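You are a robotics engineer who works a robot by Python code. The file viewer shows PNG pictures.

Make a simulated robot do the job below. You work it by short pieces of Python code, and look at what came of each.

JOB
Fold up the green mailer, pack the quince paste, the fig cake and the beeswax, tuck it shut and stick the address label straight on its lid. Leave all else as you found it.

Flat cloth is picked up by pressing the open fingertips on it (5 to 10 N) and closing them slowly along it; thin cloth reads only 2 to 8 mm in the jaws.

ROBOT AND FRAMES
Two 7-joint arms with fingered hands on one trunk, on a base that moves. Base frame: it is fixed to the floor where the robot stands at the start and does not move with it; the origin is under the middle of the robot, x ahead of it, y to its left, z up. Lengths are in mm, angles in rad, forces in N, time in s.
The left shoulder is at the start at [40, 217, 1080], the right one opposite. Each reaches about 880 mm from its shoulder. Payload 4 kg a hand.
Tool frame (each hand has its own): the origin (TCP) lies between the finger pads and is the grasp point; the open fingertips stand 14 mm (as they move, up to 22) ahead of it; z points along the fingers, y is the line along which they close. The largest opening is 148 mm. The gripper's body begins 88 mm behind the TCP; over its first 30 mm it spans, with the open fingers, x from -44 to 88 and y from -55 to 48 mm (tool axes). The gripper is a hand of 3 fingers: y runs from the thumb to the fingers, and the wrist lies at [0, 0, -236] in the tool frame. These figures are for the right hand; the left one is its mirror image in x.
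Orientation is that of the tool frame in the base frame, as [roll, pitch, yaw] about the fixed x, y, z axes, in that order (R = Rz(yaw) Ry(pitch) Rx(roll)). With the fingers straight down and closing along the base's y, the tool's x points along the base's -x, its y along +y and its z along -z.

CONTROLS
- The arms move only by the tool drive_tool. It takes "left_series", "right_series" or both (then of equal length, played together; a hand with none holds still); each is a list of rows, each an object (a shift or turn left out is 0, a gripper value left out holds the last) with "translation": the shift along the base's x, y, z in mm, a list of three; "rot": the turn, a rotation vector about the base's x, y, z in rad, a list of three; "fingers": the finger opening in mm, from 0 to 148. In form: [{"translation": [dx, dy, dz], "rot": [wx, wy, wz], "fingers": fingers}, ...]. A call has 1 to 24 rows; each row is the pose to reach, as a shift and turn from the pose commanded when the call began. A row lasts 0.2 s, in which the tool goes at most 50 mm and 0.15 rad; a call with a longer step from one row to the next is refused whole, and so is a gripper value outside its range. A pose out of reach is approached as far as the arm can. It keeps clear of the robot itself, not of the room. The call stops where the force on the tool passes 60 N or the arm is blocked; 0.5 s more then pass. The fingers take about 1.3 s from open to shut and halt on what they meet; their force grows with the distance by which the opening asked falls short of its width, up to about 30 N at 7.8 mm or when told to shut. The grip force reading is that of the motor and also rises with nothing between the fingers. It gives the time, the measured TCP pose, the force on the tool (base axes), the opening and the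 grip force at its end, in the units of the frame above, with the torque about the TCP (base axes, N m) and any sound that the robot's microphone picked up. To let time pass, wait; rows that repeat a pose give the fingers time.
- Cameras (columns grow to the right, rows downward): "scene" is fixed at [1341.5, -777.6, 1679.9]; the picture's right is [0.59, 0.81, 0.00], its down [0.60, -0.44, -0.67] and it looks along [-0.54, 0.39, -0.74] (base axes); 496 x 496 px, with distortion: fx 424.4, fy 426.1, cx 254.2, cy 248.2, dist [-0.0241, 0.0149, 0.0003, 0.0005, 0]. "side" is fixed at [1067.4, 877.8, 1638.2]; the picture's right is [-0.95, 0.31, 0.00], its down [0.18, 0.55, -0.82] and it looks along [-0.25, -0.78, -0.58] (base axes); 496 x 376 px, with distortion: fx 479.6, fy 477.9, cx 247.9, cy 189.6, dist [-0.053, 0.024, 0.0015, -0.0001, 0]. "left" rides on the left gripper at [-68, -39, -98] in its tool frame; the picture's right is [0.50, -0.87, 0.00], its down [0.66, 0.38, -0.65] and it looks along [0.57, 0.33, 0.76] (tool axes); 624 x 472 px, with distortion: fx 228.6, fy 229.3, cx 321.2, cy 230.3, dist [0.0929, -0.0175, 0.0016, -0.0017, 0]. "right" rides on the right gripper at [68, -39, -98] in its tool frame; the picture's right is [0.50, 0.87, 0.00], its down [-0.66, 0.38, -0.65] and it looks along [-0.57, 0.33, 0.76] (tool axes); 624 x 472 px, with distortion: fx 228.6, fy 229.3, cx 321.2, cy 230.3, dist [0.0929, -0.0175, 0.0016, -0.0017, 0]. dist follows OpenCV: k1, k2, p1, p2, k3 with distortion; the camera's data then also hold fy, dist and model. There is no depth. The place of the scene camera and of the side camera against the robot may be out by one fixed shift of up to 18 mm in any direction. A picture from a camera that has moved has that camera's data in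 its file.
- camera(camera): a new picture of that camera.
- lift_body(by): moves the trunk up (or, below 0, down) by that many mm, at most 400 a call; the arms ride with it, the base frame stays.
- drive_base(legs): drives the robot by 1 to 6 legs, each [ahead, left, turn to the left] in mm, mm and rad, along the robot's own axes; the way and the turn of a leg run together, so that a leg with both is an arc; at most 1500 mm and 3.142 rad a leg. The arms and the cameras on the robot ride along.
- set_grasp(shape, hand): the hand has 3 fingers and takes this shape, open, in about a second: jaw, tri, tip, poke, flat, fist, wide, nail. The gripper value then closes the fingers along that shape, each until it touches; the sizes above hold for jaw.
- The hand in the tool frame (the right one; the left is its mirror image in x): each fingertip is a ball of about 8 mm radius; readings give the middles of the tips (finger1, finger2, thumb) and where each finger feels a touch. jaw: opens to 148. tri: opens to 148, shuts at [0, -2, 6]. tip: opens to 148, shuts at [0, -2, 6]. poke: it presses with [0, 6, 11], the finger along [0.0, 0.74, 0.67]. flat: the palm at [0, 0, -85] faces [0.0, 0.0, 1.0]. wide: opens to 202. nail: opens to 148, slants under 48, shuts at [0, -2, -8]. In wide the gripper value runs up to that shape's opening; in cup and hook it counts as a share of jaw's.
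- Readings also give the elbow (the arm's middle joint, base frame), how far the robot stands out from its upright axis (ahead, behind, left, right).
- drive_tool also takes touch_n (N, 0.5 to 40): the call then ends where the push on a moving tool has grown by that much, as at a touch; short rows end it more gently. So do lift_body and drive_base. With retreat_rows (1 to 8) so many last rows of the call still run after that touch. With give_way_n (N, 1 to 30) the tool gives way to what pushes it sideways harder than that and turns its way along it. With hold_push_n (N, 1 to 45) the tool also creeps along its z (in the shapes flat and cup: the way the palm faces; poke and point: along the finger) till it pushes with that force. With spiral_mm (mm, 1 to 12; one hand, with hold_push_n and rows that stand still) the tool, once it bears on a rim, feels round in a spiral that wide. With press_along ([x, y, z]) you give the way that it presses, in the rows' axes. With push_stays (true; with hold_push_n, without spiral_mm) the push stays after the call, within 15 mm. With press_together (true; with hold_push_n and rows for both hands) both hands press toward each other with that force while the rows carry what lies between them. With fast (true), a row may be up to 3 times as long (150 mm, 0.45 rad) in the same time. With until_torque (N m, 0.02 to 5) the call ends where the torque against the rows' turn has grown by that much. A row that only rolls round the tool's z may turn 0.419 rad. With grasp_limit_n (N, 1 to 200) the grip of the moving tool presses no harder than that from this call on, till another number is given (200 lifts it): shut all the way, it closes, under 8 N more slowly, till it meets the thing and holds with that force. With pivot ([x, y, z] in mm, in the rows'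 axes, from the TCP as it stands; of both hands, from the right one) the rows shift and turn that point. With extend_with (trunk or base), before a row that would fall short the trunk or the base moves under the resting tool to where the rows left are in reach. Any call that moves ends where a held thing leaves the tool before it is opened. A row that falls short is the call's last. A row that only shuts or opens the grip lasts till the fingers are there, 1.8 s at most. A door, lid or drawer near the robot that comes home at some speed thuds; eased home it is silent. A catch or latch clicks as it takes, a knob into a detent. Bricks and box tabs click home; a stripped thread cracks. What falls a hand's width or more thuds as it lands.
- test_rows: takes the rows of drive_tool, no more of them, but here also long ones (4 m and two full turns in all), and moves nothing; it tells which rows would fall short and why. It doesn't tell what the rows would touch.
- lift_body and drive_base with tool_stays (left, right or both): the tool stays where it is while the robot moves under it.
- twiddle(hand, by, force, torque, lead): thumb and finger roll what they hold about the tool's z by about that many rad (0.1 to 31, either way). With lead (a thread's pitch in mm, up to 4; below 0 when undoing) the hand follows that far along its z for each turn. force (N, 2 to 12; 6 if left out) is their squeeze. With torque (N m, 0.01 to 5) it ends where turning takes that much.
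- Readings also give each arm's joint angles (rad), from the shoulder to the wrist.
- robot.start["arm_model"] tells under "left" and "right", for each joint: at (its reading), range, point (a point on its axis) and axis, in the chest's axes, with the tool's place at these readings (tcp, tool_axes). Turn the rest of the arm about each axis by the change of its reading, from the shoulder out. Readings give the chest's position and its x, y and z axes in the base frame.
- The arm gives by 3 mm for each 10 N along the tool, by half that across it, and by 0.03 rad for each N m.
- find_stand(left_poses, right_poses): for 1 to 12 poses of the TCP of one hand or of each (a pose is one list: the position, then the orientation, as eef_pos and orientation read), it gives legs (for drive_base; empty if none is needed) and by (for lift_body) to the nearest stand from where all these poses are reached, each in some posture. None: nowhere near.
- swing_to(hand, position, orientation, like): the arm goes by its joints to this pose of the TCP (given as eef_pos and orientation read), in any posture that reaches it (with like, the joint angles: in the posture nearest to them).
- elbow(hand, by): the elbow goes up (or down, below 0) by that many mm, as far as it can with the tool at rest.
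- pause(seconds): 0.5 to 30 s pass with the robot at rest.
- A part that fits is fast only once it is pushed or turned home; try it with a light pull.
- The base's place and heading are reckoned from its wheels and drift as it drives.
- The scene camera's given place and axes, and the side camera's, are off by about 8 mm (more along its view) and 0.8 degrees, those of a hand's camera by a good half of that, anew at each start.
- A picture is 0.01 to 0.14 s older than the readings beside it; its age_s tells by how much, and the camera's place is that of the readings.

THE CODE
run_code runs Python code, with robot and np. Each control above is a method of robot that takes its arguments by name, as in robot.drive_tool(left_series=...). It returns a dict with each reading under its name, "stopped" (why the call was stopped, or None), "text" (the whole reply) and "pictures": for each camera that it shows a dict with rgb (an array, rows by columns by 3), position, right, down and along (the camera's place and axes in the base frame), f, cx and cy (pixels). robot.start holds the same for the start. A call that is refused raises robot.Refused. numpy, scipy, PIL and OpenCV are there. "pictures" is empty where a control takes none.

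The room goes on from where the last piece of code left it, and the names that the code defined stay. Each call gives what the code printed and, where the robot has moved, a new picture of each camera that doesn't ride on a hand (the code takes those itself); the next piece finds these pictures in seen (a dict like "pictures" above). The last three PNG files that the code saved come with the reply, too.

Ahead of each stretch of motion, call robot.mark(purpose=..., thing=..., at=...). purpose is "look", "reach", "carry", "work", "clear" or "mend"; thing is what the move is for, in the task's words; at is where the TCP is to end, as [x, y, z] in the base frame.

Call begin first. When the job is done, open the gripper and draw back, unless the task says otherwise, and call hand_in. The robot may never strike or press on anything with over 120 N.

Request:
begin()

```text
The code runs in /workdir/runs/start0.
time_s: 0.0
left_eef_pos: [490.2, 40.9, 996.3]
left_orientation: [3.141, 0.0, 3.141]
left_wrist_force: [0.1, -0.6, 0.5]
left_ft_torque: [0.0, 0.0, 0.02]
left_width: 148.1
left_grip_force: 0.0
left_shape: jaw
left_fingertips: [[-71.1, 40.7, 6.0], [70.9, 41.5, 6.5], [0.1, -81.7, 5.9]]
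left_joint angles: [1.97, 0.302, -1.67, 1.566, -1.826, 1.946, -0.953]
left_elbow: [372.4, 294.5, 1216.9]
right_eef_pos: [347.0, -289.6, 1007.1]
right_orientation: [-3.14, -0.001, 3.14]
right_wrist_force: [0.2, -0.2, 0.6]
right_ft_torque: [-0.01, -0.04, 0.02]
right_width: 147.9
right_grip_force: 0.0
right_shape: jaw
right_fingertips: [[71.1, 41.5, 5.7], [-70.0, 40.8, 6.1], [-0.4, -81.8, 5.9]]
right_joint angles: [1.792, 1.059, -1.215, 2.206, -2.129, 2.508, 1.826]
right_elbow: [235.1, -518.5, 1137.5]
trunk travel left (down, up): [-250.0, 256.0]
robot x, y, heading: [-2.9, 1.4, -0.003]
stands out: [584.0, 276.0, 359.0, 594.0]
chest position: [3.6, -0.9, 1079.9]
chest axes: [[1.0, 0.0, -0.0043], [0.0, 1.0, 0.0013], [0.0043, -0.0013, 1.0]]
at 0 s; pictures: scene, side
```

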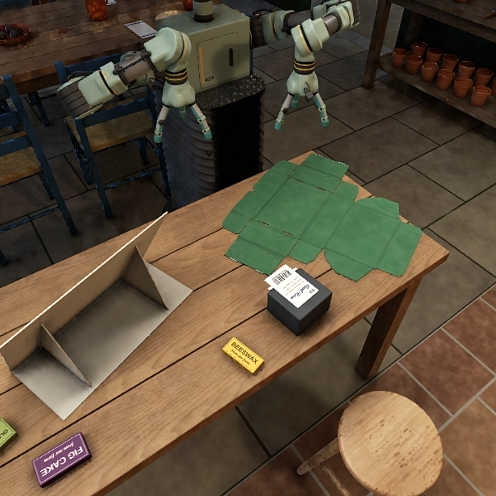

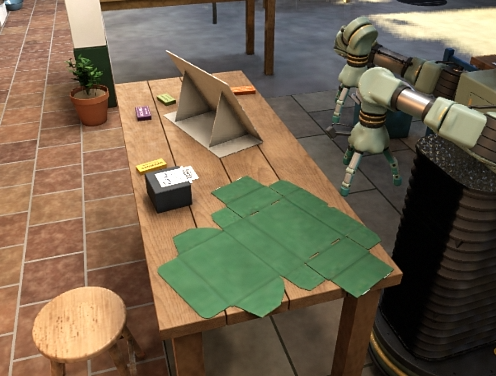

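```python
from PIL import Image
import cv2, json
print(robot.start.keys())
P=robot.start['pictures']
for k,v in P.items():
    print(k,{a:(b if a!='rgb' else b.shape) for a,b in v.items()})
def save(p,name,scale=2,box=None):
    im=Image.fromarray(p['rgb'] if isinstance(p,dict) else p)
    if box: im=im.crop(box)
    im=im.resize((int(im.width*scale),int(im.height*scale)),Image.LANCZOS)
    im.save(name)
l=robot.camera(camera='left'); r=robot.camera(camera='right')
L0=l['pictures']['left']; R0=r['pictures']['right']
print({a:(b if a!='rgb' else b.shape) for a,b in L0.items()})
save(P['scene'],'scene.png',2.5)
save(L0,'l.png',2)
save(R0,'r.png',2)
print(robot.start['arm_model'])
```

```text
dict_keys(['stopped', 'text', 'time_s', 'left_eef_pos', 'left_orientation', 'left_wrist_force', 'left_ft_torque', 'left_width', 'left_grip_force', 'left_shape', 'left_fingertips', 'left_joint angles', 'left_elbow', 'right_eef_pos', 'right_orientation', 'right_wrist_force', 'right_ft_torque', 'right_width', 'right_grip_force', 'right_shape', 'right_fingertips', 'right_joint angles', 'right_elbow', 'trunk travel left (down, up)', 'robot x, y, heading', 'stands out', 'chest position', 'chest axes', 'pictures', 'arm_model'])
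scene {'position': array([1341.5, -777.6, 1679.9]), 'right': array([0.5895, 0.8078, 0.    ]), 'down': array([ 0.6007, -0.4384, -0.6686]), 'along': array([-0.5401,  0.3942, -0.7436]), 'f': 424.4, 'cx': 254.2, 'cy': 248.2, 'fy': 426.1, 'dist': array([-0.0241,  0.0149,  0.0003,  0.0005,  0.    ]), 'model': 'radial', 'age_s': 0.104, 'rgb': (496, 496, 3)}
right {'position': array([ 280. , -327.7, 1104. ]), 'right': array([-0.5001,  0.866 ,  0.0015]), 'down': array([0.656 , 0.3778, 0.6533]), 'along': array([ 0.5652,  0.3277, -0.7571]), 'f': 228.6, 'cx': 321.2, 'cy': 230.3, 'fy': 229.3, 'dist': array([ 0.0929, -0.0175,  0.0016, -0.0017,  0.    ]), 'model': 'radial', 'age_s': 0.086, 'rgb': (472, 624, 3)}
left {'position': array([ 557.2,    1.8, 1095.6]), 'right': array([-0.4997, -0.8662, -0.0017]), 'down': array([-0.6561,  0.3772,  0.6537]), 'along': array([-0.5656,  0.3277, -0.7568]), 'f': 228.6, 'cx': 321.2, 'cy': 230.3, 'fy': 229.3, 'dist': array([ 0.0929, -0.0175,  0.0016, -0.0017,  0.    ]), 'model': 'radial', 'age_s': 0.089, 'rgb': (472, 624, 3)}
side {'position': array([1067.4,  877.8, 1638.2]), 'right': array([-0.9501,  0.3118,  0.    ]), 'down': array([ 0.1798,  0.548 , -0.8169]), 'along': array([-0.2547, -0.7762, -0.5768]), 'f': 479.6, 'cx': 247.9, 'cy': 189.6, 'fy': 477.9, 'dist': array([-0.053 ,  0.024 ,  0.0015, -0.0001,  0.    ]), 'model': 'radial', 'age_s': 0.09, 'rgb': (376, 496, 3)}
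{'position': array([ 557.2,    1.8, 1095.6]), 'right': array([-0.4997, -0.8662, -0.0017]), 'down': array([-0.6561,  0.3772,  0.6537]), 'along': array([-0.5656,  0.3277, -0.7568]), 'f': 228.6, 'cx': 321.2, 'cy': 230.3, 'fy': 229.3, 'dist': array([ 0.0929, -0.0175,  0.0016, -0.0017,  0.    ]), 'model': 'radial', 'age_s': 0.089, 'rgb': (472, 624, 3)}
{'left': {'at': [1.971, 0.30177, -1.66976, 1.56626, -1.82631, 1.94587, -0.95312], 'range': [[-1.15192, 2.96706], [-0.40143, 2.56563], [-2.56563, 2.56563], [0.03491, 2.51327], [-2.86234, 2.86234], [-2.86234, 2.86234], [-3.00197, 3.00197]], 'point': [[35.4, 147.8, 0.8], [35.4, 217.9, 0.7], [131.6, 250.5, 41.8], [365.4, 298.1, 138.6], [419.7, 222.9, 152.4], [479.1, 43.6, 157.8], [479.6, 43.6, 102.8]], 'axis': [[0.0, -1.0, 0.0013], [-0.3935, 0.0012, 0.9193], [-0.8778, -0.2977, -0.3753], [0.3645, 0.0931, -0.9265], [-0.3148, 0.9487, -0.0285], [0.497, 0.7072, 0.5029], [-0.0077, 0.0016, 1.0]], 'slides': [False, False, False, False, False, False, False], 'tcp': [480.9, 43.3, -77.9], 'tool_axes': [[-1.0, -0.0008, -0.0077], [-0.0008, 1.0, -0.0016], [0.0077, -0.0016, -1.0]]}, 'right': {'at': [1.79158, 1.06011, -1.21457, 2.20557, -2.13, 2.50821, 1.82527], 'range': [[-1.15192, 2.96706], [-0.40143, 2.56563], [-2.56563, 2.56563], [0.03491, 2.51327], [-2.86234, 2.86234], [-2.86234, 2.86234], [-3.00197, 3.00197]], 'point': [[35.4, -145.0, 1.2], [35.4, -215.2, 1.2], [87.6, -310.8, 13.3], [231.0, -520.0, 57.2], [281.7, -454.1, 100.7], [337.7, -286.6, 167.7], [338.2, -286.7, 112.7]], 'axis': [[0.0, -1.0, 0.0013], [0.2232, -0.0012, -0.9748], [0.4764, -0.8723, 0.1102], [-0.5058, -0.1694, 0.8459], [0.2965, 0.8866, 0.3549], [-0.214, 0.8372, -0.5034], [0.0077, -0.0018, -1.0]], 'slides': [False, False, False, False, False, False, False], 'tcp': [339.6, -287.1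, -68.0], 'tool_axes': [[-1.0, 0.0001, -0.0077], [0.0001, 1.0, -0.0018], [0.0077, -0.0018, -1.0]]}}
at 0 s; pictures: scene.png, l.png, r.png
```

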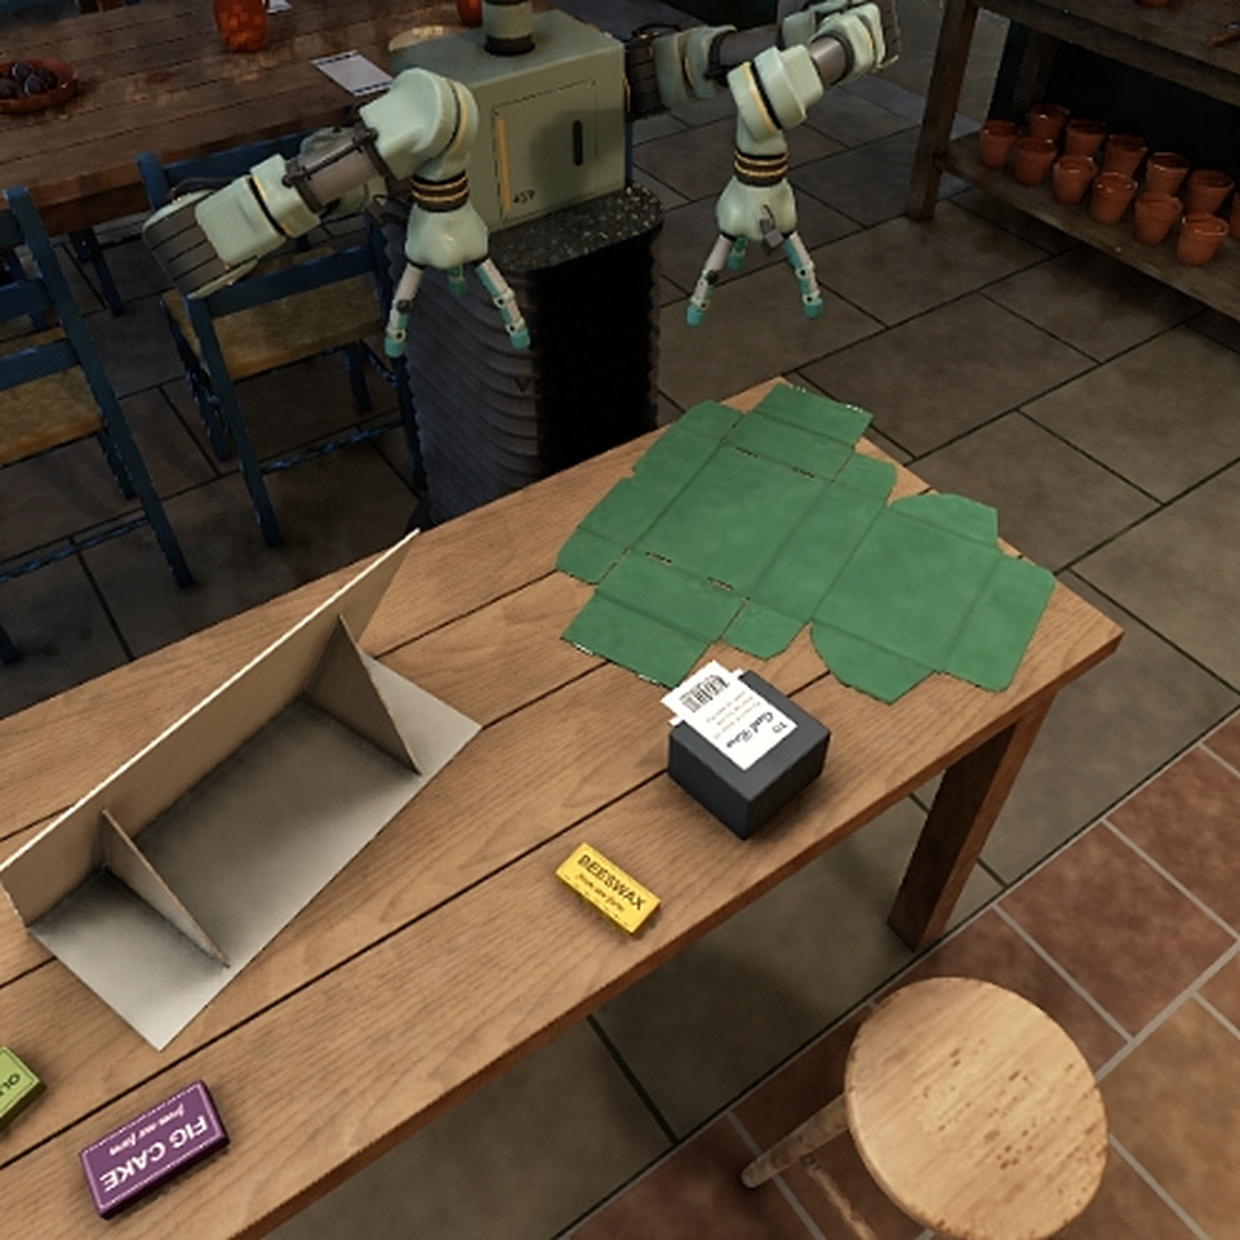

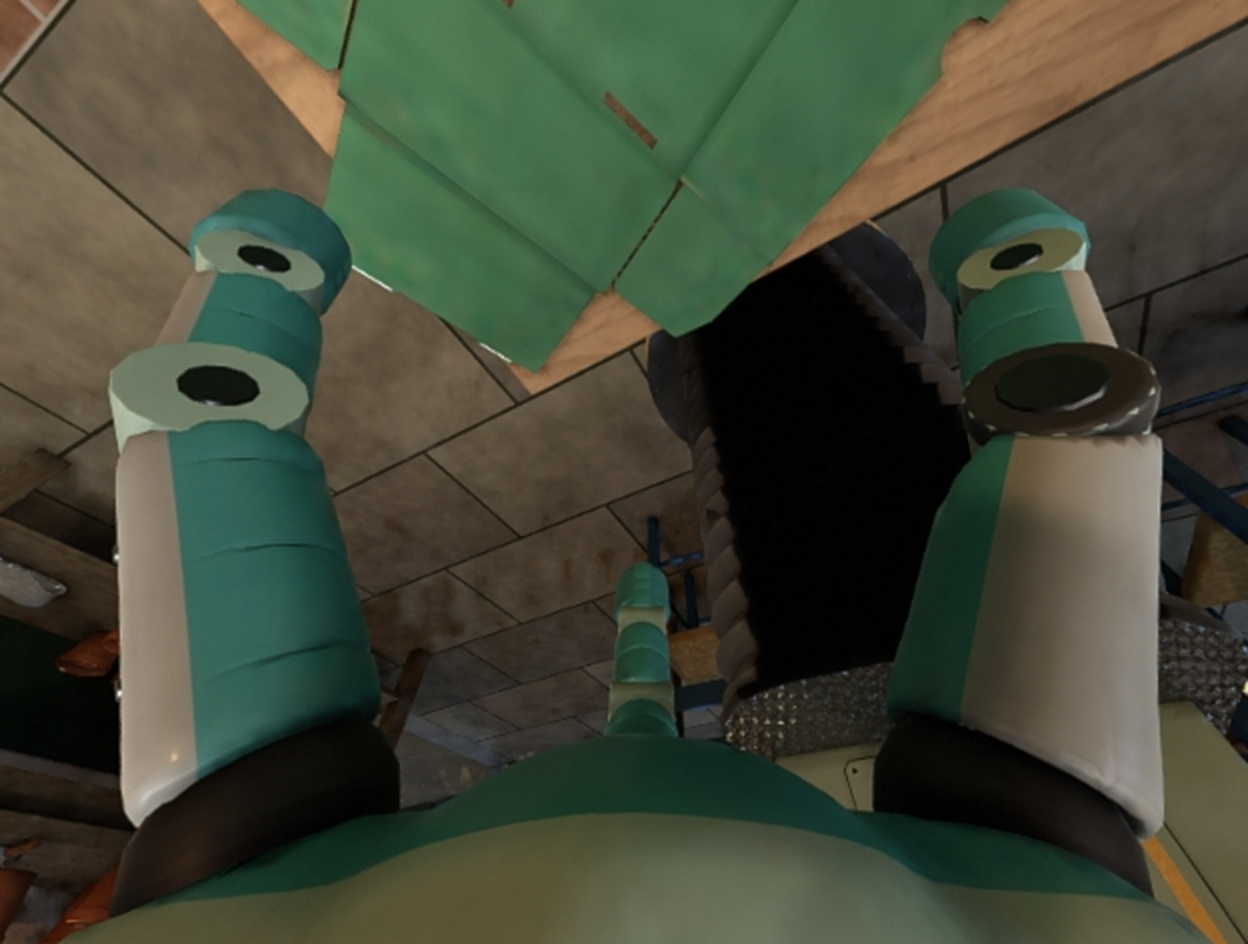

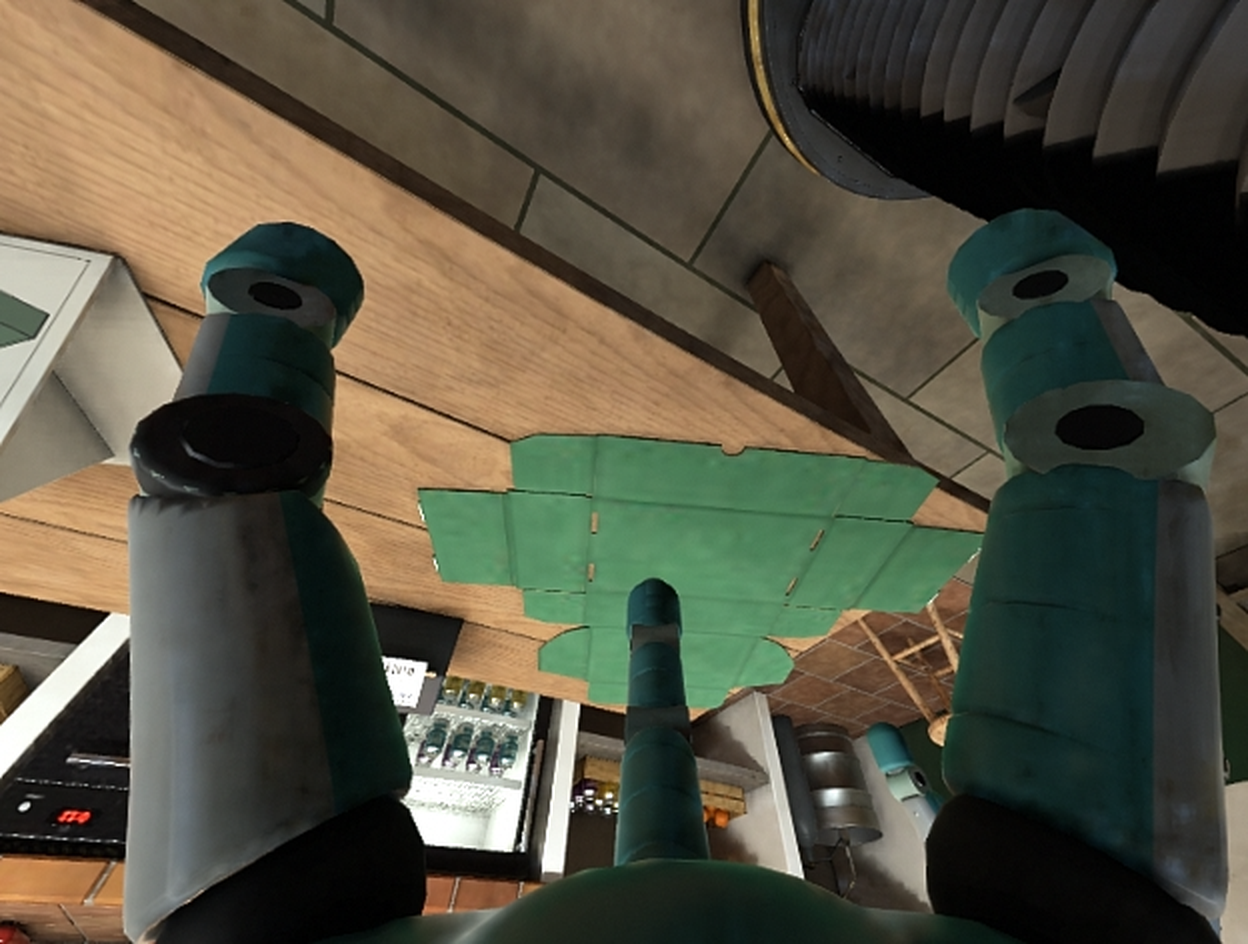

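```python
S0=P['scene']; D0=P['side']
def KD(p):
    K=np.array([[p['f'],0,p['cx']],[0,p['fy'],p['cy']],[0,0,1.]]); return K,np.array(p['dist'],float)
def Rc(p): return np.array([p['right'],p['down'],p['along']],float)
def ray(p,uv):
    K,D=KD(p)
    x=cv2.undistortPointsIter(np.array(uv,float).reshape(-1,1,2),K,D,None,None,(cv2.TERM_CRITERIA_COUNT|cv2.TERM_CRITERIA_EPS,50,1e-9)).reshape(-1,2)
    d=np.c_[x,np.ones(len(x))]@Rc(p)
    return d/np.linalg.norm(d,axis=1,keepdims=True)
def onz(p,uv,z):
    d=ray(p,uv); o=np.array(p['position'],float)
    t=(z-o[2])/d[:,2]
    return o+d*t[:,None]
def proj(p,X):
    X=np.array(X,float).reshape(-1,3)
    c=(X-np.array(p['position']))@Rc(p).T
    K,D=KD(p)
    x=c[:,0]/c[:,2]; y=c[:,1]/c[:,2]
    r2=x*x+y*y
    k=1+D[0]*r2+D[1]*r2**2+D[4]*r2**3
    xd=x*k+2*D[2]*x*y+D[3]*(r2+2*x*x); yd=y*k+D[2]*(r2+2*y*y)+2*D[3]*x*y
    uv=np.c_[K[0,0]*xd+K[0,2],K[1,1]*yd+K[1,2]]
    uv[(c[:,2]<=1)|(r2>4.5)]=-1e4
    return uv
def tri(obs):
    A=np.zeros((3,3)); b=np.zeros(3)
    for p,uv in obs:
        d=ray(p,[uv])[0]; M=np.eye(3)-np.outer(d,d); A+=M; b+=M@np.array(p['position'])
    X=np.linalg.solve(A,b)
    res=[np.linalg.norm(np.cross(X-np.array(p['position']),ray(p,[uv])[0])) for p,uv in obs]
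    return X,res
def rect(p,z,xr,yr,s=2.0):
    # top view: up = +x, right = -y
    xs=xr[1]-np.arange(int((xr[1]-xr[0])*s))/s; ys=yr[1]-np.arange(int((yr[1]-yr[0])*s))/s
    X,Y=np.meshgrid(xs,ys,indexing='ij')
    uv=proj(p,np.c_[X.ravel(),Y.ravel(),np.full(X.size,z)]).astype(np.float32)
    return cv2.remap(p['rgb'],uv[:,0].reshape(X.shape),uv[:,1].reshape(X.shape),cv2.INTER_CUBIC)
save(D0,'side.png',3)
save(S0,'sc_crop.png',5,(210,135,460,345))
save(D0,'sd_crop.png',5,(130,150,410,330))
```

```text
at 0 s; pictures: side.png, sc_crop.png, sd_crop.png
```

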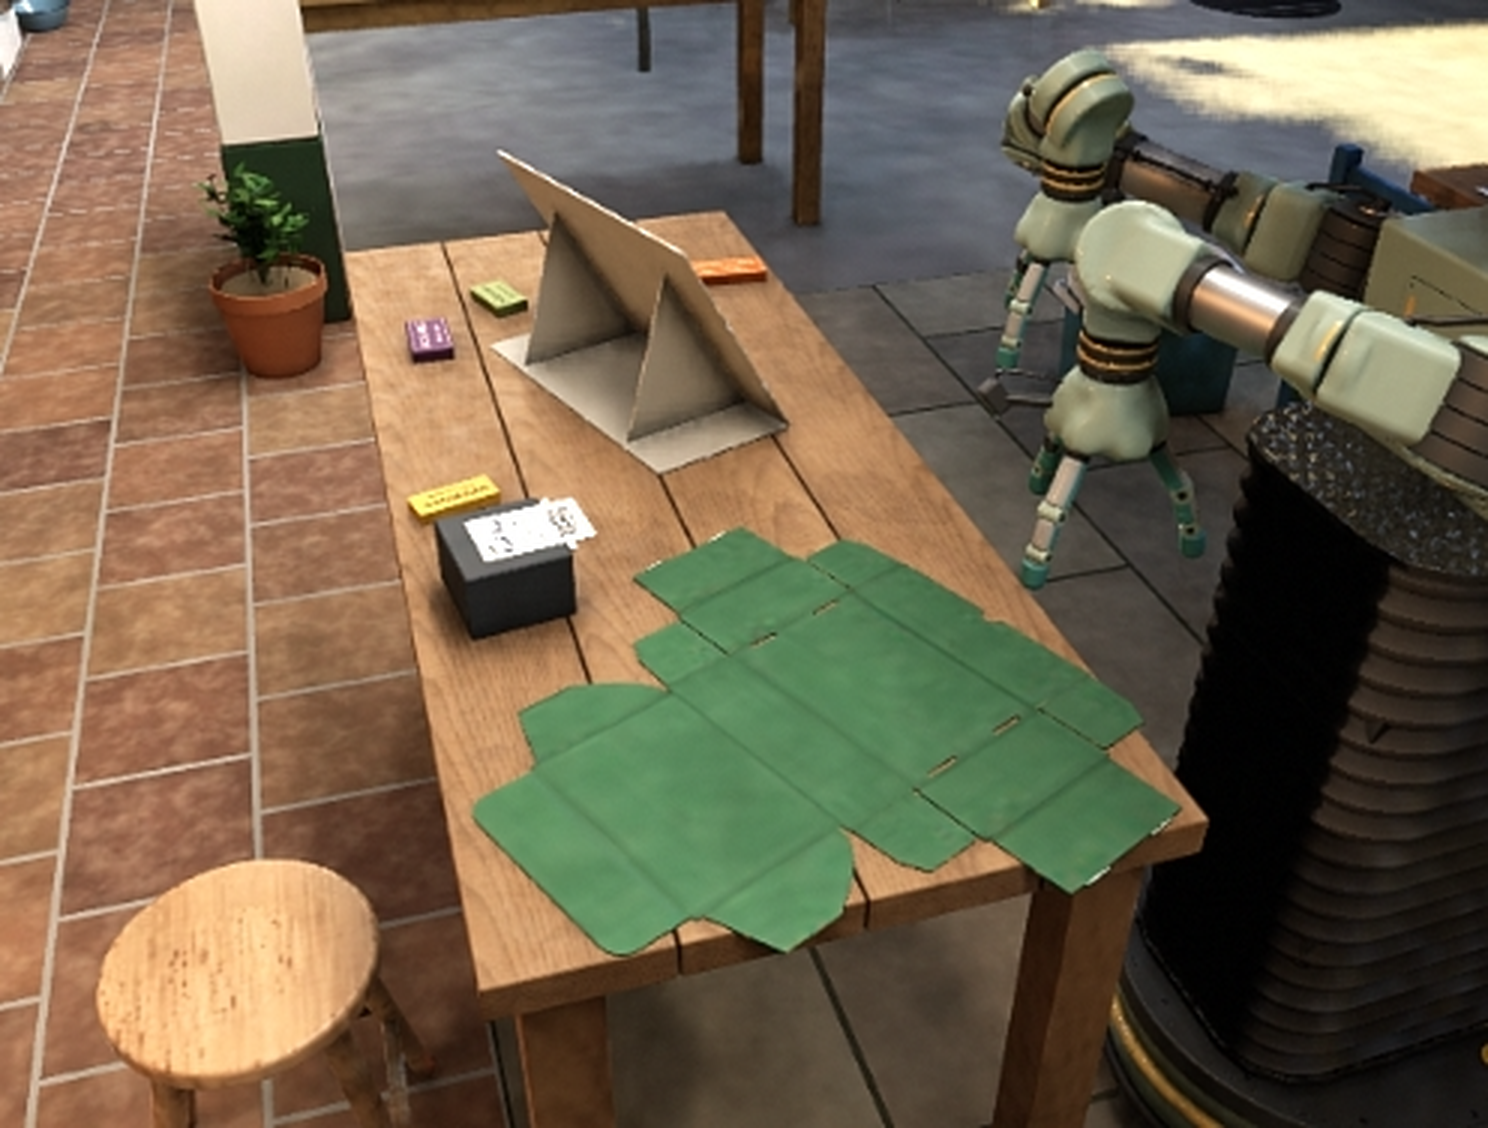

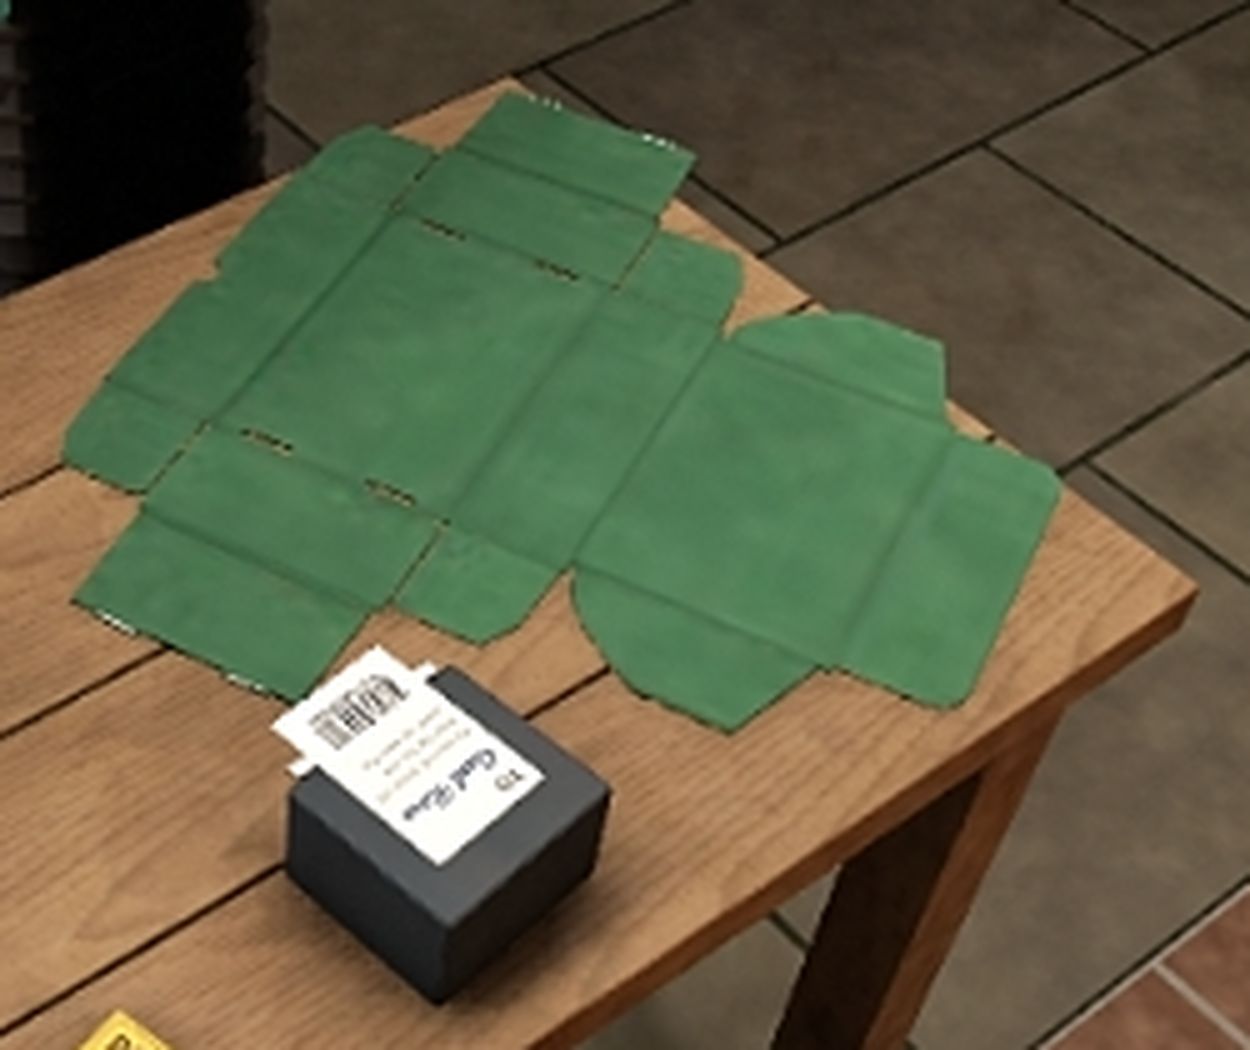

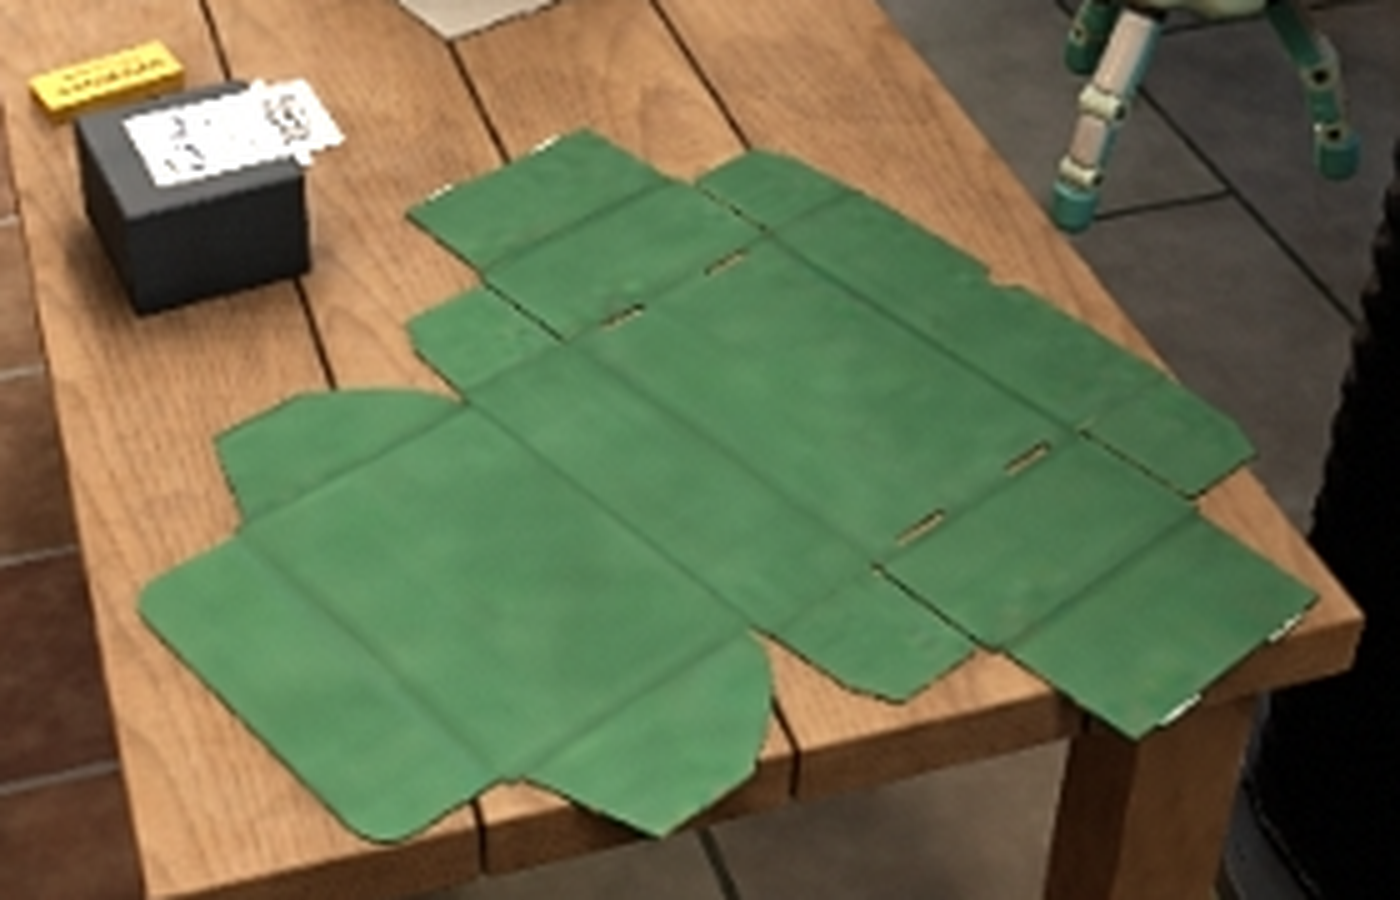

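```python
def sc(u,v): return (210+u/5-0.5,135+v/5-0.5)
def sd(u,v): return (130+u/5-0.5,150+v/5-0.5)
def h2(u,v): return (u/2-0.5,v/2-0.5)
pts={
 'tabl_nl':[(S0,sc(512,76)),(D0,sd(1363,615)),(L0,h2(532,394))],
 'base_fl':[(S0,sc(397,208)),(D0,sd(1082,432)),(L0,h2(681,180)),(R0,h2(835,516))],
 'base_bl':[(S0,sc(617,288)),(D0,sd(876,567)),(R0,h2(785,606))],
 'base_fr':[(S0,sc(207,425)),(D0,sd(768,232)),(R0,h2(592,497))],
 'base_br':[(S0,sc(445,522)),(D0,sd(565,342)),(R0,h2(586,593))],
 'inL_f':[(S0,sc(503,93)),(D0,sd(1319,598)),(L0,h2(540,371))],
 'inR_f':[(S0,sc(72,600)),(D0,sd(587,128)),(R0,h2(418,489))],
 'slotLf':[(S0,sc(443,230)),(D0,sd(1028,458)),(L0,h2(630,120)),(R0,h2(817,540))],
 'slotRf':[(S0,sc(267,440)),(D0,sd(727,262)),(R0,h2(595,523))],
 'wingR':[(S0,sc(730,733)),(D0,sd(213,440))],
 'wingL':[(S0,sc(943,343)),(D0,sd(661,837))],
}
for k,o in pts.items():
    X,res=tri(o); print(k,X.round(1),np.round(res,1), 'scene+side',tri(o[:2])[0].round(1))
```

```text
tabl_nl [419.3 174.3 766.9] [13.7  4.2 12.9] scene+side [412.6 166.3 759.6]
base_fl [490.9   7.5 773.6] [15.3  6.3  7.1 14. ] scene+side [486.5  -3.6 764.7]
base_bl [638.5  69.2 775. ] [13.1 10.1 15.3] scene+side [638.2  59.8 765.6]
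base_fr [ 587.1 -222.   774.7] [14.7  6.1 14.3] scene+side [ 583.7 -233.3  766.9]
base_br [ 736.7 -156.8  776. ] [15.5  8.3 14.6] scene+side [ 734.8 -168.1  767.6]
inL_f [432.2 155.3 766. ] [14.5  5.1 13.1] scene+side [425.7 147.  759. ]
inR_f [ 659.  -369.1  774.5] [13.6  4.4 11.8] scene+side [ 654.3 -378.7  767.7]
slotLf [528.7  18.5 774.2] [16.7  7.1  8.4 14. ] scene+side [524.2   6.3 764.8]
slotRf [ 620.6 -201.5  774.9] [14.2  7.5 13.4] scene+side [ 618.  -212.   767.6]
wingR [ 945.7 -143.8  768.4] [8. 8.] scene+side [ 945.7 -143.8  768.4]
wingL [802.2 192.6 765.6] [8. 8.] scene+side [802.2 192.6 765.6]
at 0 s; pictures: none, as the robot has not moved
```

```python
from scipy.spatial.transform import Rotation as Rot
def Rof(o): return Rot.from_euler('xyz',o).as_matrix()
st=robot.start
def tipsW(st,h):
    return np.array(st[h+'_eef_pos'])+np.array(st[h+'_fingertips'])@Rof(st[h+'_orientation']).T
def mark_img(p,X,name,scale,box,col=(255,0,0)):
    im=Image.fromarray(p['rgb']).crop(box); im=np.array(im.resize((int(im.width*scale),int(im.height*scale)),Image.LANCZOS))
    for u,v in proj(p,X):
        cv2.drawMarker(im,(int((u+0.5-box[0])*scale),int((v+0.5-box[1])*scale)),col,cv2.MARKER_CROSS,9,1)
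    Image.fromarray(im).save(name)
T=np.r_[tipsW(st,'left'),tipsW(st,'right')]; print(T.round(1))
mark_img(S0,T,'a.png',7,(145,60,345,160))
mark_img(D0,T,'b.png',9,(315,85,415,205))
a=rect(S0,766,(330,1100),(-1250,280),0.8); b=rect(D0,766,(330,1100),(-1250,280),0.8)
Image.fromarray(np.r_[a,b]).save('c.png')
```

```text
[[ 561.3   81.6  990.3]
 [ 419.3   82.4  989.8]
 [ 490.1  -40.8  990.4]
 [ 276.  -248.  1001.4]
 [ 417.1 -248.9 1000.9]
 [ 347.3 -371.4 1001.3]]
at 0 s; pictures: a.png, b.png, c.png
```

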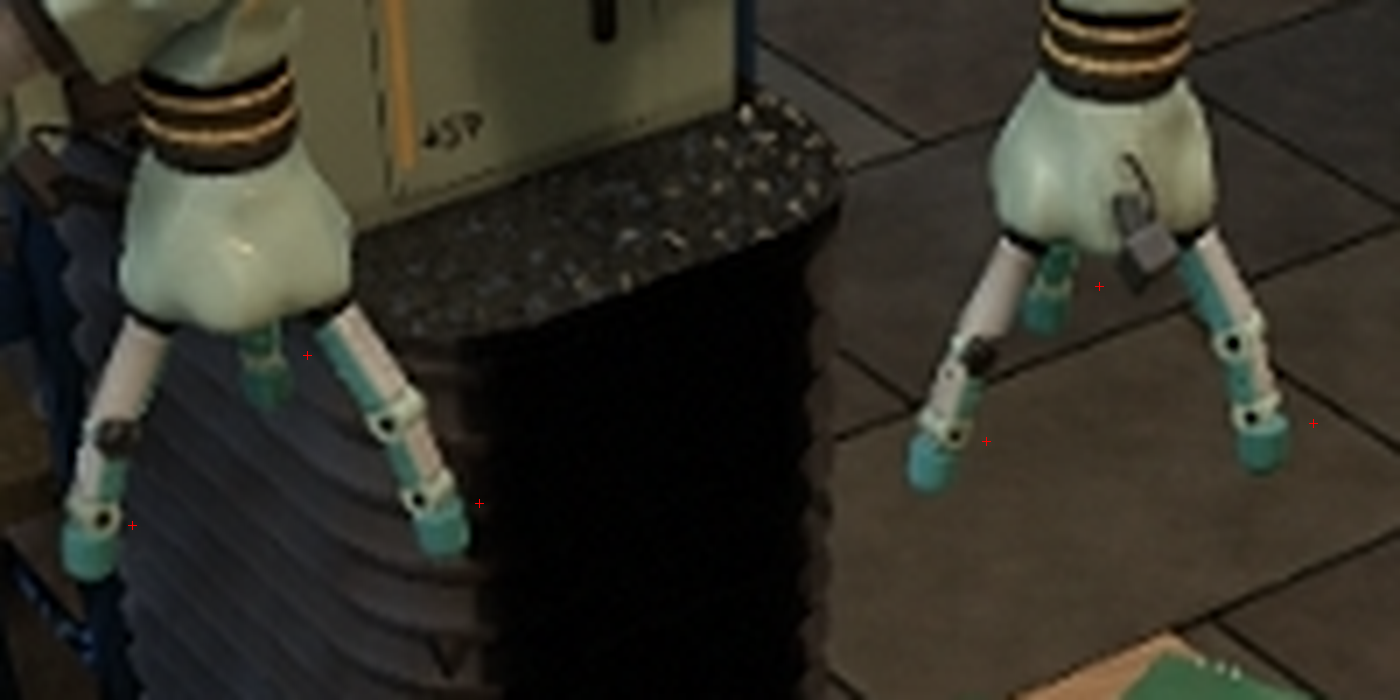

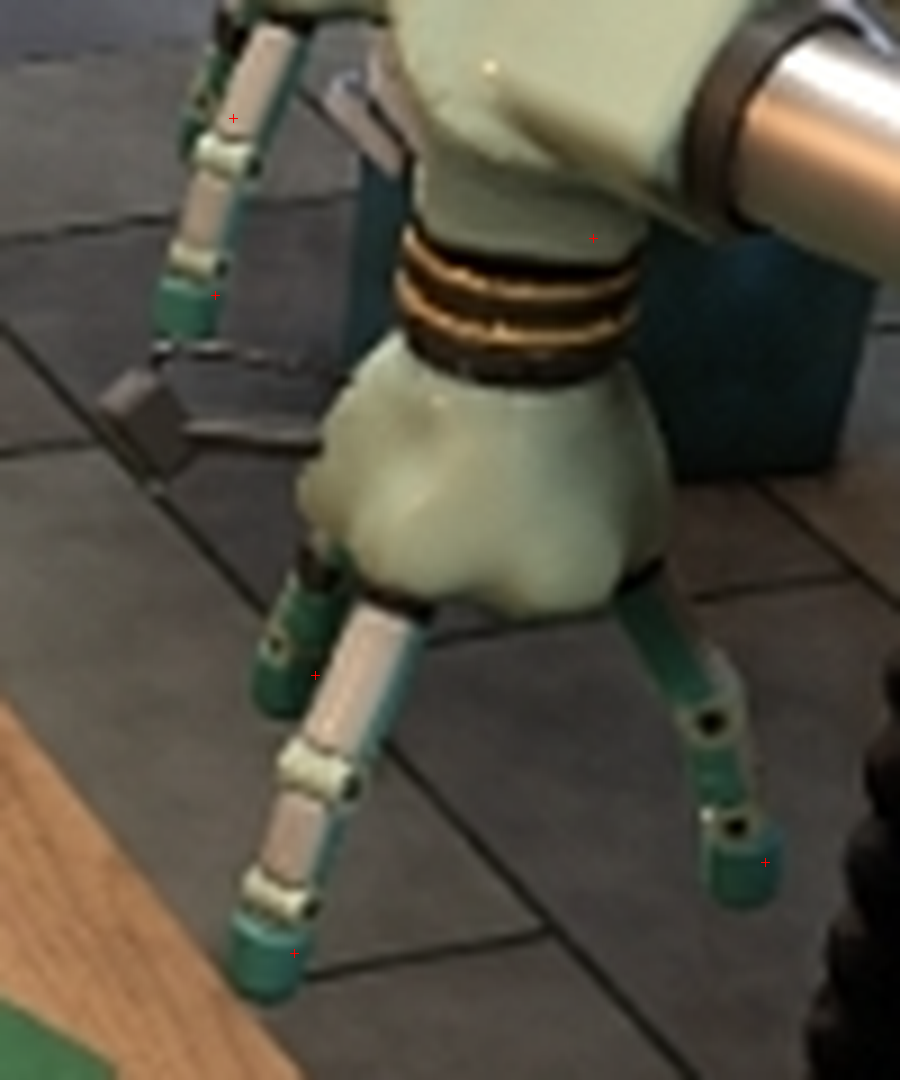

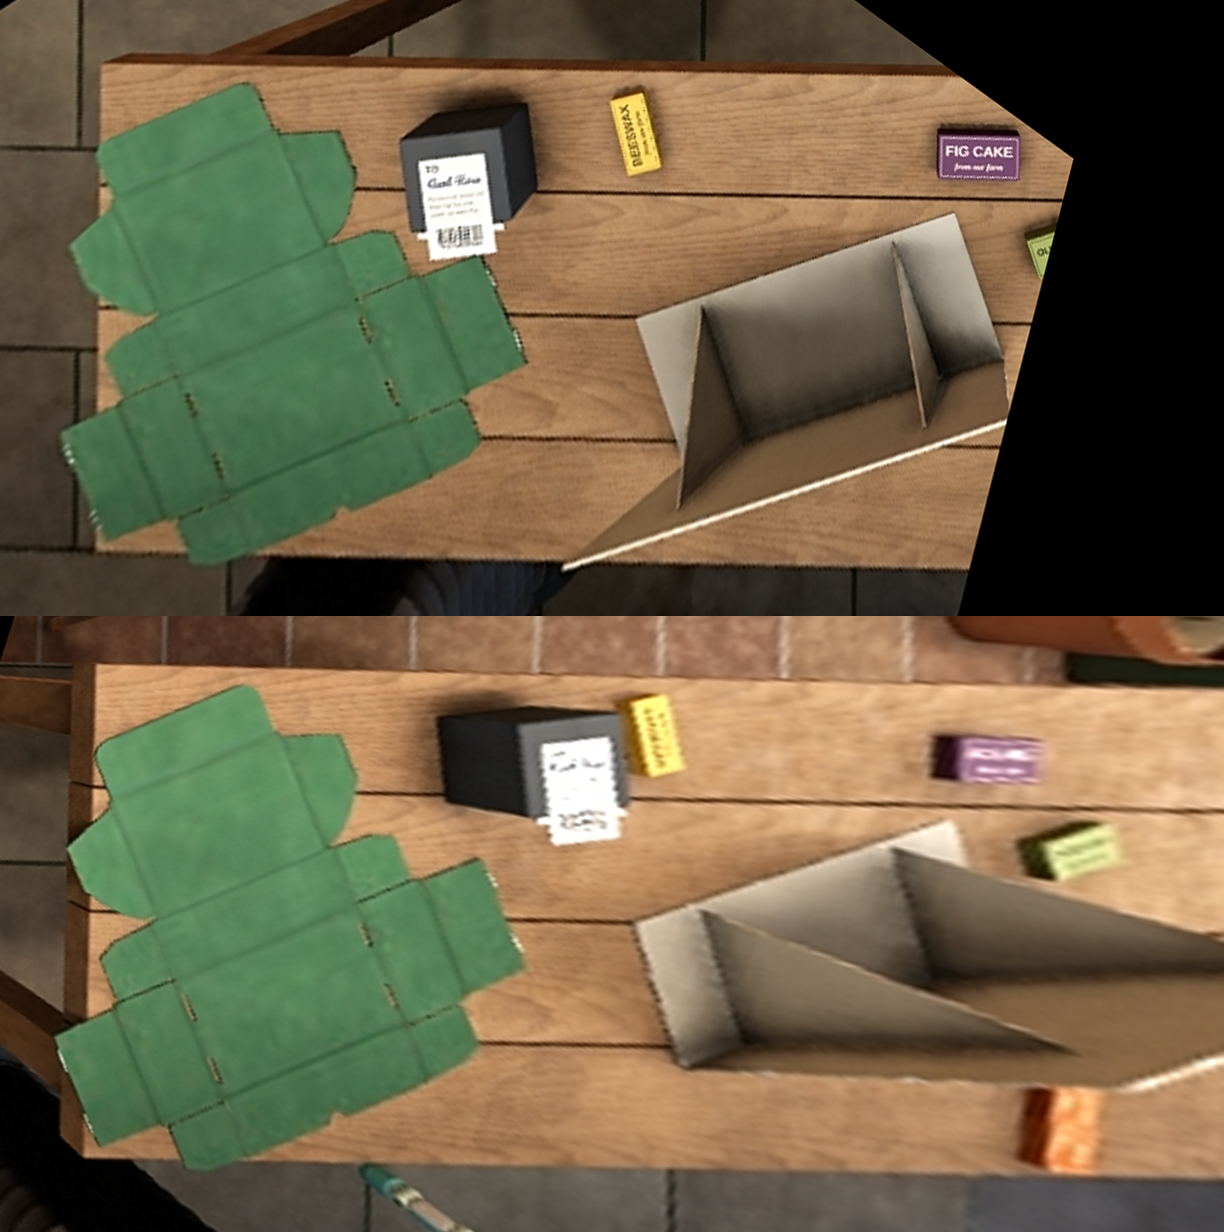

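```python
from scipy.optimize import least_squares
def ca(u,v): return (145+u/7-0.5,60+v/7-0.5)
def cb(u,v): return (315+u/9-0.5,85+v/9-0.5)
def s25(u,v): return (u/2.5-0.5,v/2.5-0.5)
def d3(u,v): return (u/3-0.5,v/3-0.5)
S0['name']='scene';D0['name']='side';L0['name']='left';R0['name']='right'
def adj(p,c):
    q=dict(p); R=Rc(p)
    q['position']=np.array(p['position'])+c[:3]@R
    R2=Rot.from_rotvec(c[3:6]).as_matrix()@R
    q['right'],q['down'],q['along']=R2
    return q
known=[(S0,ca(1263,452),T[0]),(S0,ca(1043,315),T[1]),(S0,ca(930,470),T[2]),(S0,ca(267,388),T[3]),(S0,ca(443,535),T[4]),(S0,ca(88,557),T[5]),
 (D0,cb(268,970),T[0]),(D0,cb(741,878),T[1]),(D0,cb(280,690),T[2]),(D0,cb(187,317),T[4])]
planar=dict(pts); planar.pop('tabl_nl')
planar.update({
 'slotLb':[(S0,sc(557,270)),(D0,sd(920,527)),(R0,h2(792,586))],
 'slotRb':[(S0,sc(391,492)),(D0,sd(622,316)),(R0,h2(591,572))],
 'inL_b':[(S0,sc(697,155)),(D0,sd(1136,740))],
 'earLf':[(S0,sc(437,153)),(D0,sd(1197,499)),(L0,h2(611,290)),(R0,h2(911,522))],
 'hingeR':[(S0,sc(572,568)),(D0,sd(465,403)),(R0,h2(588,625))],
 'hingeL':[(S0,sc(724,337)),(D0,sd(751,629))],
 'notch':[(S0,sc(212,273)),(D0,sd(1002,279)),(L0,h2(962,38)),(R0,h2(734,450))],
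 'earLb':[(S0,sc(659,228)),(D0,sd(976,651)),(L0,h2(336,70))],
 'easel1':[(S0,s25(483,724)),(D0,d3(660,473))],
 'easel2':[(S0,s25(161,1049)),(D0,d3(491,346))],
})
free={'etop':[(S0,s25(417,531)),(D0,d3(686,254))],'tabl_nl':pts['tabl_nl']}
names=['scene','side','left','right']
def BA(planar,free,known):
    pk=list(planar); fk=list(free)
    x0=np.r_[np.zeros(24),770,np.concatenate([tri(planar[k])[0][:2] for k in pk]),np.concatenate([tri(free[k])[0] for k in fk])]
    def res(x):
        C={n:x[6*i:6*i+6] for i,n in enumerate(names)}; r=[]
        for n in names:
            s=(12,0.012) if n in('scene','side') else (3,0.006)
            r+=list(C[n][:3]/s[0])+list(C[n][3:]/s[1])
        for p,uv,X in known: r+=list((proj(adj(p,C[p['name']]),X)[0]-uv)/0.7)
        for i,k in enumerate(pk):
            X=[x[25+2*i],x[26+2*i],x[24]]
            for p,uv in planar[k]: r+=list((proj(adj(p,C[p['name']]),X)[0]-uv)/0.5)
        o=25+2*len(pk)
        for i,k in enumerate(fk):
            for p,uv in free[k]: r+=list((proj(adj(p,C[p['name']]),x[o+3*i:o+3*i+3])[0]-uv)/0.5)
        return np.array(r)
    s=least_squares(res,x0,loss='soft_l1',x_scale='jac')
    x=s.x; C={n:x[6*i:6*i+6] for i,n in enumerate(names)}
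    out={k:np.r_[x[25+2*i:27+2*i],x[24]] for i,k in enumerate(pk)}
    o=25+2*len(pk); out.update({k:x[o+3*i:o+3*i+3] for i,k in enumerate(fk)})
    print('rms',np.sqrt(np.mean(s.fun**2)),'max',np.abs(s.fun).max())
    return C,out
CAL,W=BA(planar,free,known)
np.set_printoptions(suppress=True,precision=3,linewidth=150)
for k in CAL: print(k,CAL[k])
for k in W: print(k,W[k].round(1))
def fix(p,name=None):
    if name: p['name']=name
    return adj(p,CAL[p['name']])
print('etop2',tri([(fix(D0),d3(500,152)),(fix(S0),s25(0,865))]))
```

```text
rms 0.600808617833534 max 2.1999599720174956
scene [ 3.553 -1.385 -9.347 -0.006 -0.011 -0.006]
side [ 7.364  1.74  -4.667 -0.005  0.001 -0.   ]
left [ 1.     3.288  2.249  0.005  0.004 -0.006]
right [-4.11  -0.159  2.942  0.001  0.006 -0.011]
base_fl [493.3  12.9 781.7]
base_bl [644.5  76.4 781.7]
base_fr [ 588.4 -216.   781.7]
base_br [ 738.8 -152.5  781.7]
inL_f [437.3 164.  781.7]
inR_f [ 657.5 -363.7  781.7]
slotLf [531.   24.2 781.7]
slotRf [ 622.1 -196.2  781.7]
wingR [ 948.3 -130.9  781.7]
wingL [807.9 207.7 781.7]
slotLb [608.8  56.1 781.7]
slotRb [ 700.3 -163.9  781.7]
inL_b [574.2 223.  781.7]
earLf [461.5  82.4 781.7]
hingeR [ 808.4 -117.5  781.7]
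hingeL [721.1  97.6 781.7]
notch [ 473.1 -128.8  781.7]
earLb [618.8 143.  781.7]
easel1 [ 710.6 -499.5  781.7]
easel2 [ 839.9 -897.   781.7]
etop [ 671.1 -514.1 1039.5]
tabl_nl [423.5 183.6 779.9]
etop2 (array([ 800.064, -906.833, 1042.076]), [np.float64(1.214344904252637), np.float64(1.214344904252637)])
at 0 s; pictures: none, as the robot has not moved
```

```python
ST=dict(robot.start)
CMD={h:(np.array(ST[h+'_eef_pos'],float),Rof(ST[h+'_orientation'])) for h in('left','right')}
RD=np.diag([-1.,1,-1])
def rz(a): return Rot.from_euler('z',a,degrees=True).as_matrix()
def rax(ax,a):
    ax=np.array(ax,float); return Rot.from_rotvec(ax/np.linalg.norm(ax)*np.radians(a)).as_matrix()
def meas(h): return np.array(ST[h+'_eef_pos'],float),Rof(ST[h+'_orientation'])
def upd(r):
    for k,v in r.items():
        if k not in('pictures','text'): ST[k]=v
def show(r,hs=('left','right')):
    print('t',r.get('time_s'),'stopped:',r.get('stopped'))
    for h in hs:
        if h+'_eef_pos' in r:
            print(' ',h,'pos',r[h+'_eef_pos'],'ori',r[h+'_orientation'],'F',r[h+'_wrist_force'],'T',r[h+'_ft_torque'],'w',r[h+'_width'],'g',r[h+'_grip_force'])
    for ln in r['text'].split('\n'):
        if any(w in ln.lower() for w in('sound','touch','short','heard','click','thud','slip','left the')): print('  >',ln)
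def interp(a,b,t):
    return a[0]+(b[0]-a[0])*t, Rot.from_rotvec(Rot.from_matrix(b[1]@a[1].T).as_rotvec()*t).as_matrix()@a[1]
def nsteps(a,b,v,w):
    return max(1,int(np.ceil(max(np.linalg.norm(b[0]-a[0])/v,Rot.from_matrix(b[1]@a[1].T).magnitude()/w)-1e-9)))
def path(h,wps,v=45,w=0.14,start=None):
    # wps: (pos,R[,fingers[,v]]) -> list of (pos,R,fingers)
    cur=start or CMD[h]; out=[]
    for wp in wps:
        nx=(np.array(wp[0],float),cur[1] if wp[1] is None else wp[1]); f=wp[2] if len(wp)>2 else None
        n=nsteps(cur,nx,wp[3] if len(wp)>3 else v,w)
        for i in range(1,n+1): out.append((*interp(cur,nx,i/n),f))
        cur=nx
    return out
def torows(h,ps):
    p0,R0_=CMD[h]; rows=[]
    for p,R,f in ps:
        d={'translation':[float(x) for x in p-p0],'rot':[float(x) for x in Rot.from_matrix(R@R0_.T).as_rotvec()]}
        if f is not None: d['fingers']=float(f)
        rows.append(d)
    return rows
def play(left=None,right=None,quiet=False,**kw):
    ser={h:list(s) for h,s in(('left',left),('right',right)) if s}
    n=max(len(s) for s in ser.values())
    for s in ser.values(): s+= [s[-1]]*(n-len(s))
    nc=int(np.ceil(n/24)); per=int(np.ceil(n/nc))
    for i in range(0,n,per):
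        r=robot.drive_tool(**{h+'_series':torows(h,s[i:i+per]) for h,s in ser.items()},**kw); upd(r)
        for h,s in ser.items():
            e=s[i:i+per][-1]
            CMD[h]=meas(h) if (r['stopped'] or 'hold_push_n' in kw or 'give_way_n' in kw) else (e[0],e[1])
        if r['stopped']: break
    if not quiet: show(r,tuple(ser))
    global LAST; LAST=r
    return r
def test(left=None,right=None):
    kw={}
    for h,s in(('left',left),('right',right)):
        if s: kw[h+'_series']=torows(h,s)
    r=robot.test_rows(**kw); print(r['text']); return r
def cam(n):
    p=robot.camera(camera=n)['pictures'][n]; p['name']=n; return p
az=np.radians(18); Rl=rax([np.sin(az),-np.cos(az),0],30)@rz(-12)@RD
print(Rl@np.array([-.57,.33,.76]))
ps=path('right',[((545,-775,1068),Rl)])
test(right=ps)
```

```text
[ 0.904  0.294 -0.329]
right hand would fall short: row 10, 11, 12 (row 10: the arm is stretched; short by 19.0 mm and 0.017 rad; no clear posture reaches the last pose from here; it does with the base 0.0 mm ahead and -200.0 to the left; with extend_with the robot looks for a place from which the rows are in reach)
right fingertips at the last pose, as now bent (base frame): [[492.0, -717.0, 1044.0], [615.0, -751.0, 1105.0], [536.0, -852.0, 1044.0]]
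at 0 s; pictures: scene, side
```

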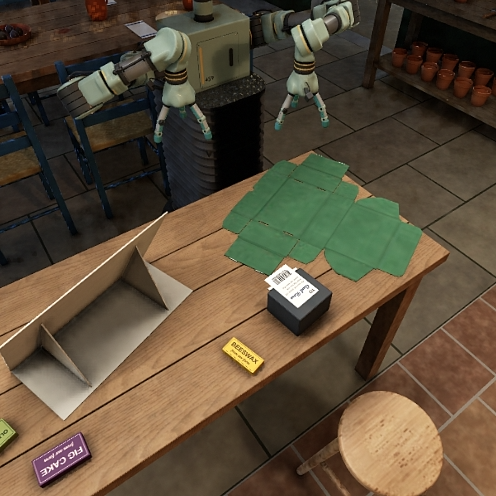

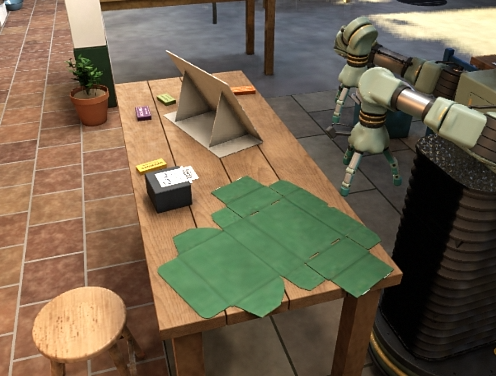

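```python
az=np.radians(5); Rl=rax([np.sin(az),-np.cos(az),0],30)@rz(-25)@RD
tgt=(530,-715,1050)
ps=path('right',[(tgt,Rl)])
r=test(right=ps)
if 'would fall short' not in r['text']:
    robot.mark(purpose='look',thing='folding instructions for the green mailer',at=list(tgt))
    play(right=ps)
    E1=cam('right'); save(E1,'a.png',2.2)
```

```text
right hand would fall short: row 11 (row 11: the arm is stretched; short by 11.0 mm and 0.017 rad; the last pose is in reach with the trunk moved by 50.0 mm; with extend_with the robot looks for a place from which the rows are in reach)
right fingertips at the last pose, as now bent (base frame): [[491.0, -646.0, 1026.0], [604.0, -707.0, 1087.0], [504.0, -788.0, 1026.0]]
at 0 s; pictures: scene, side
```

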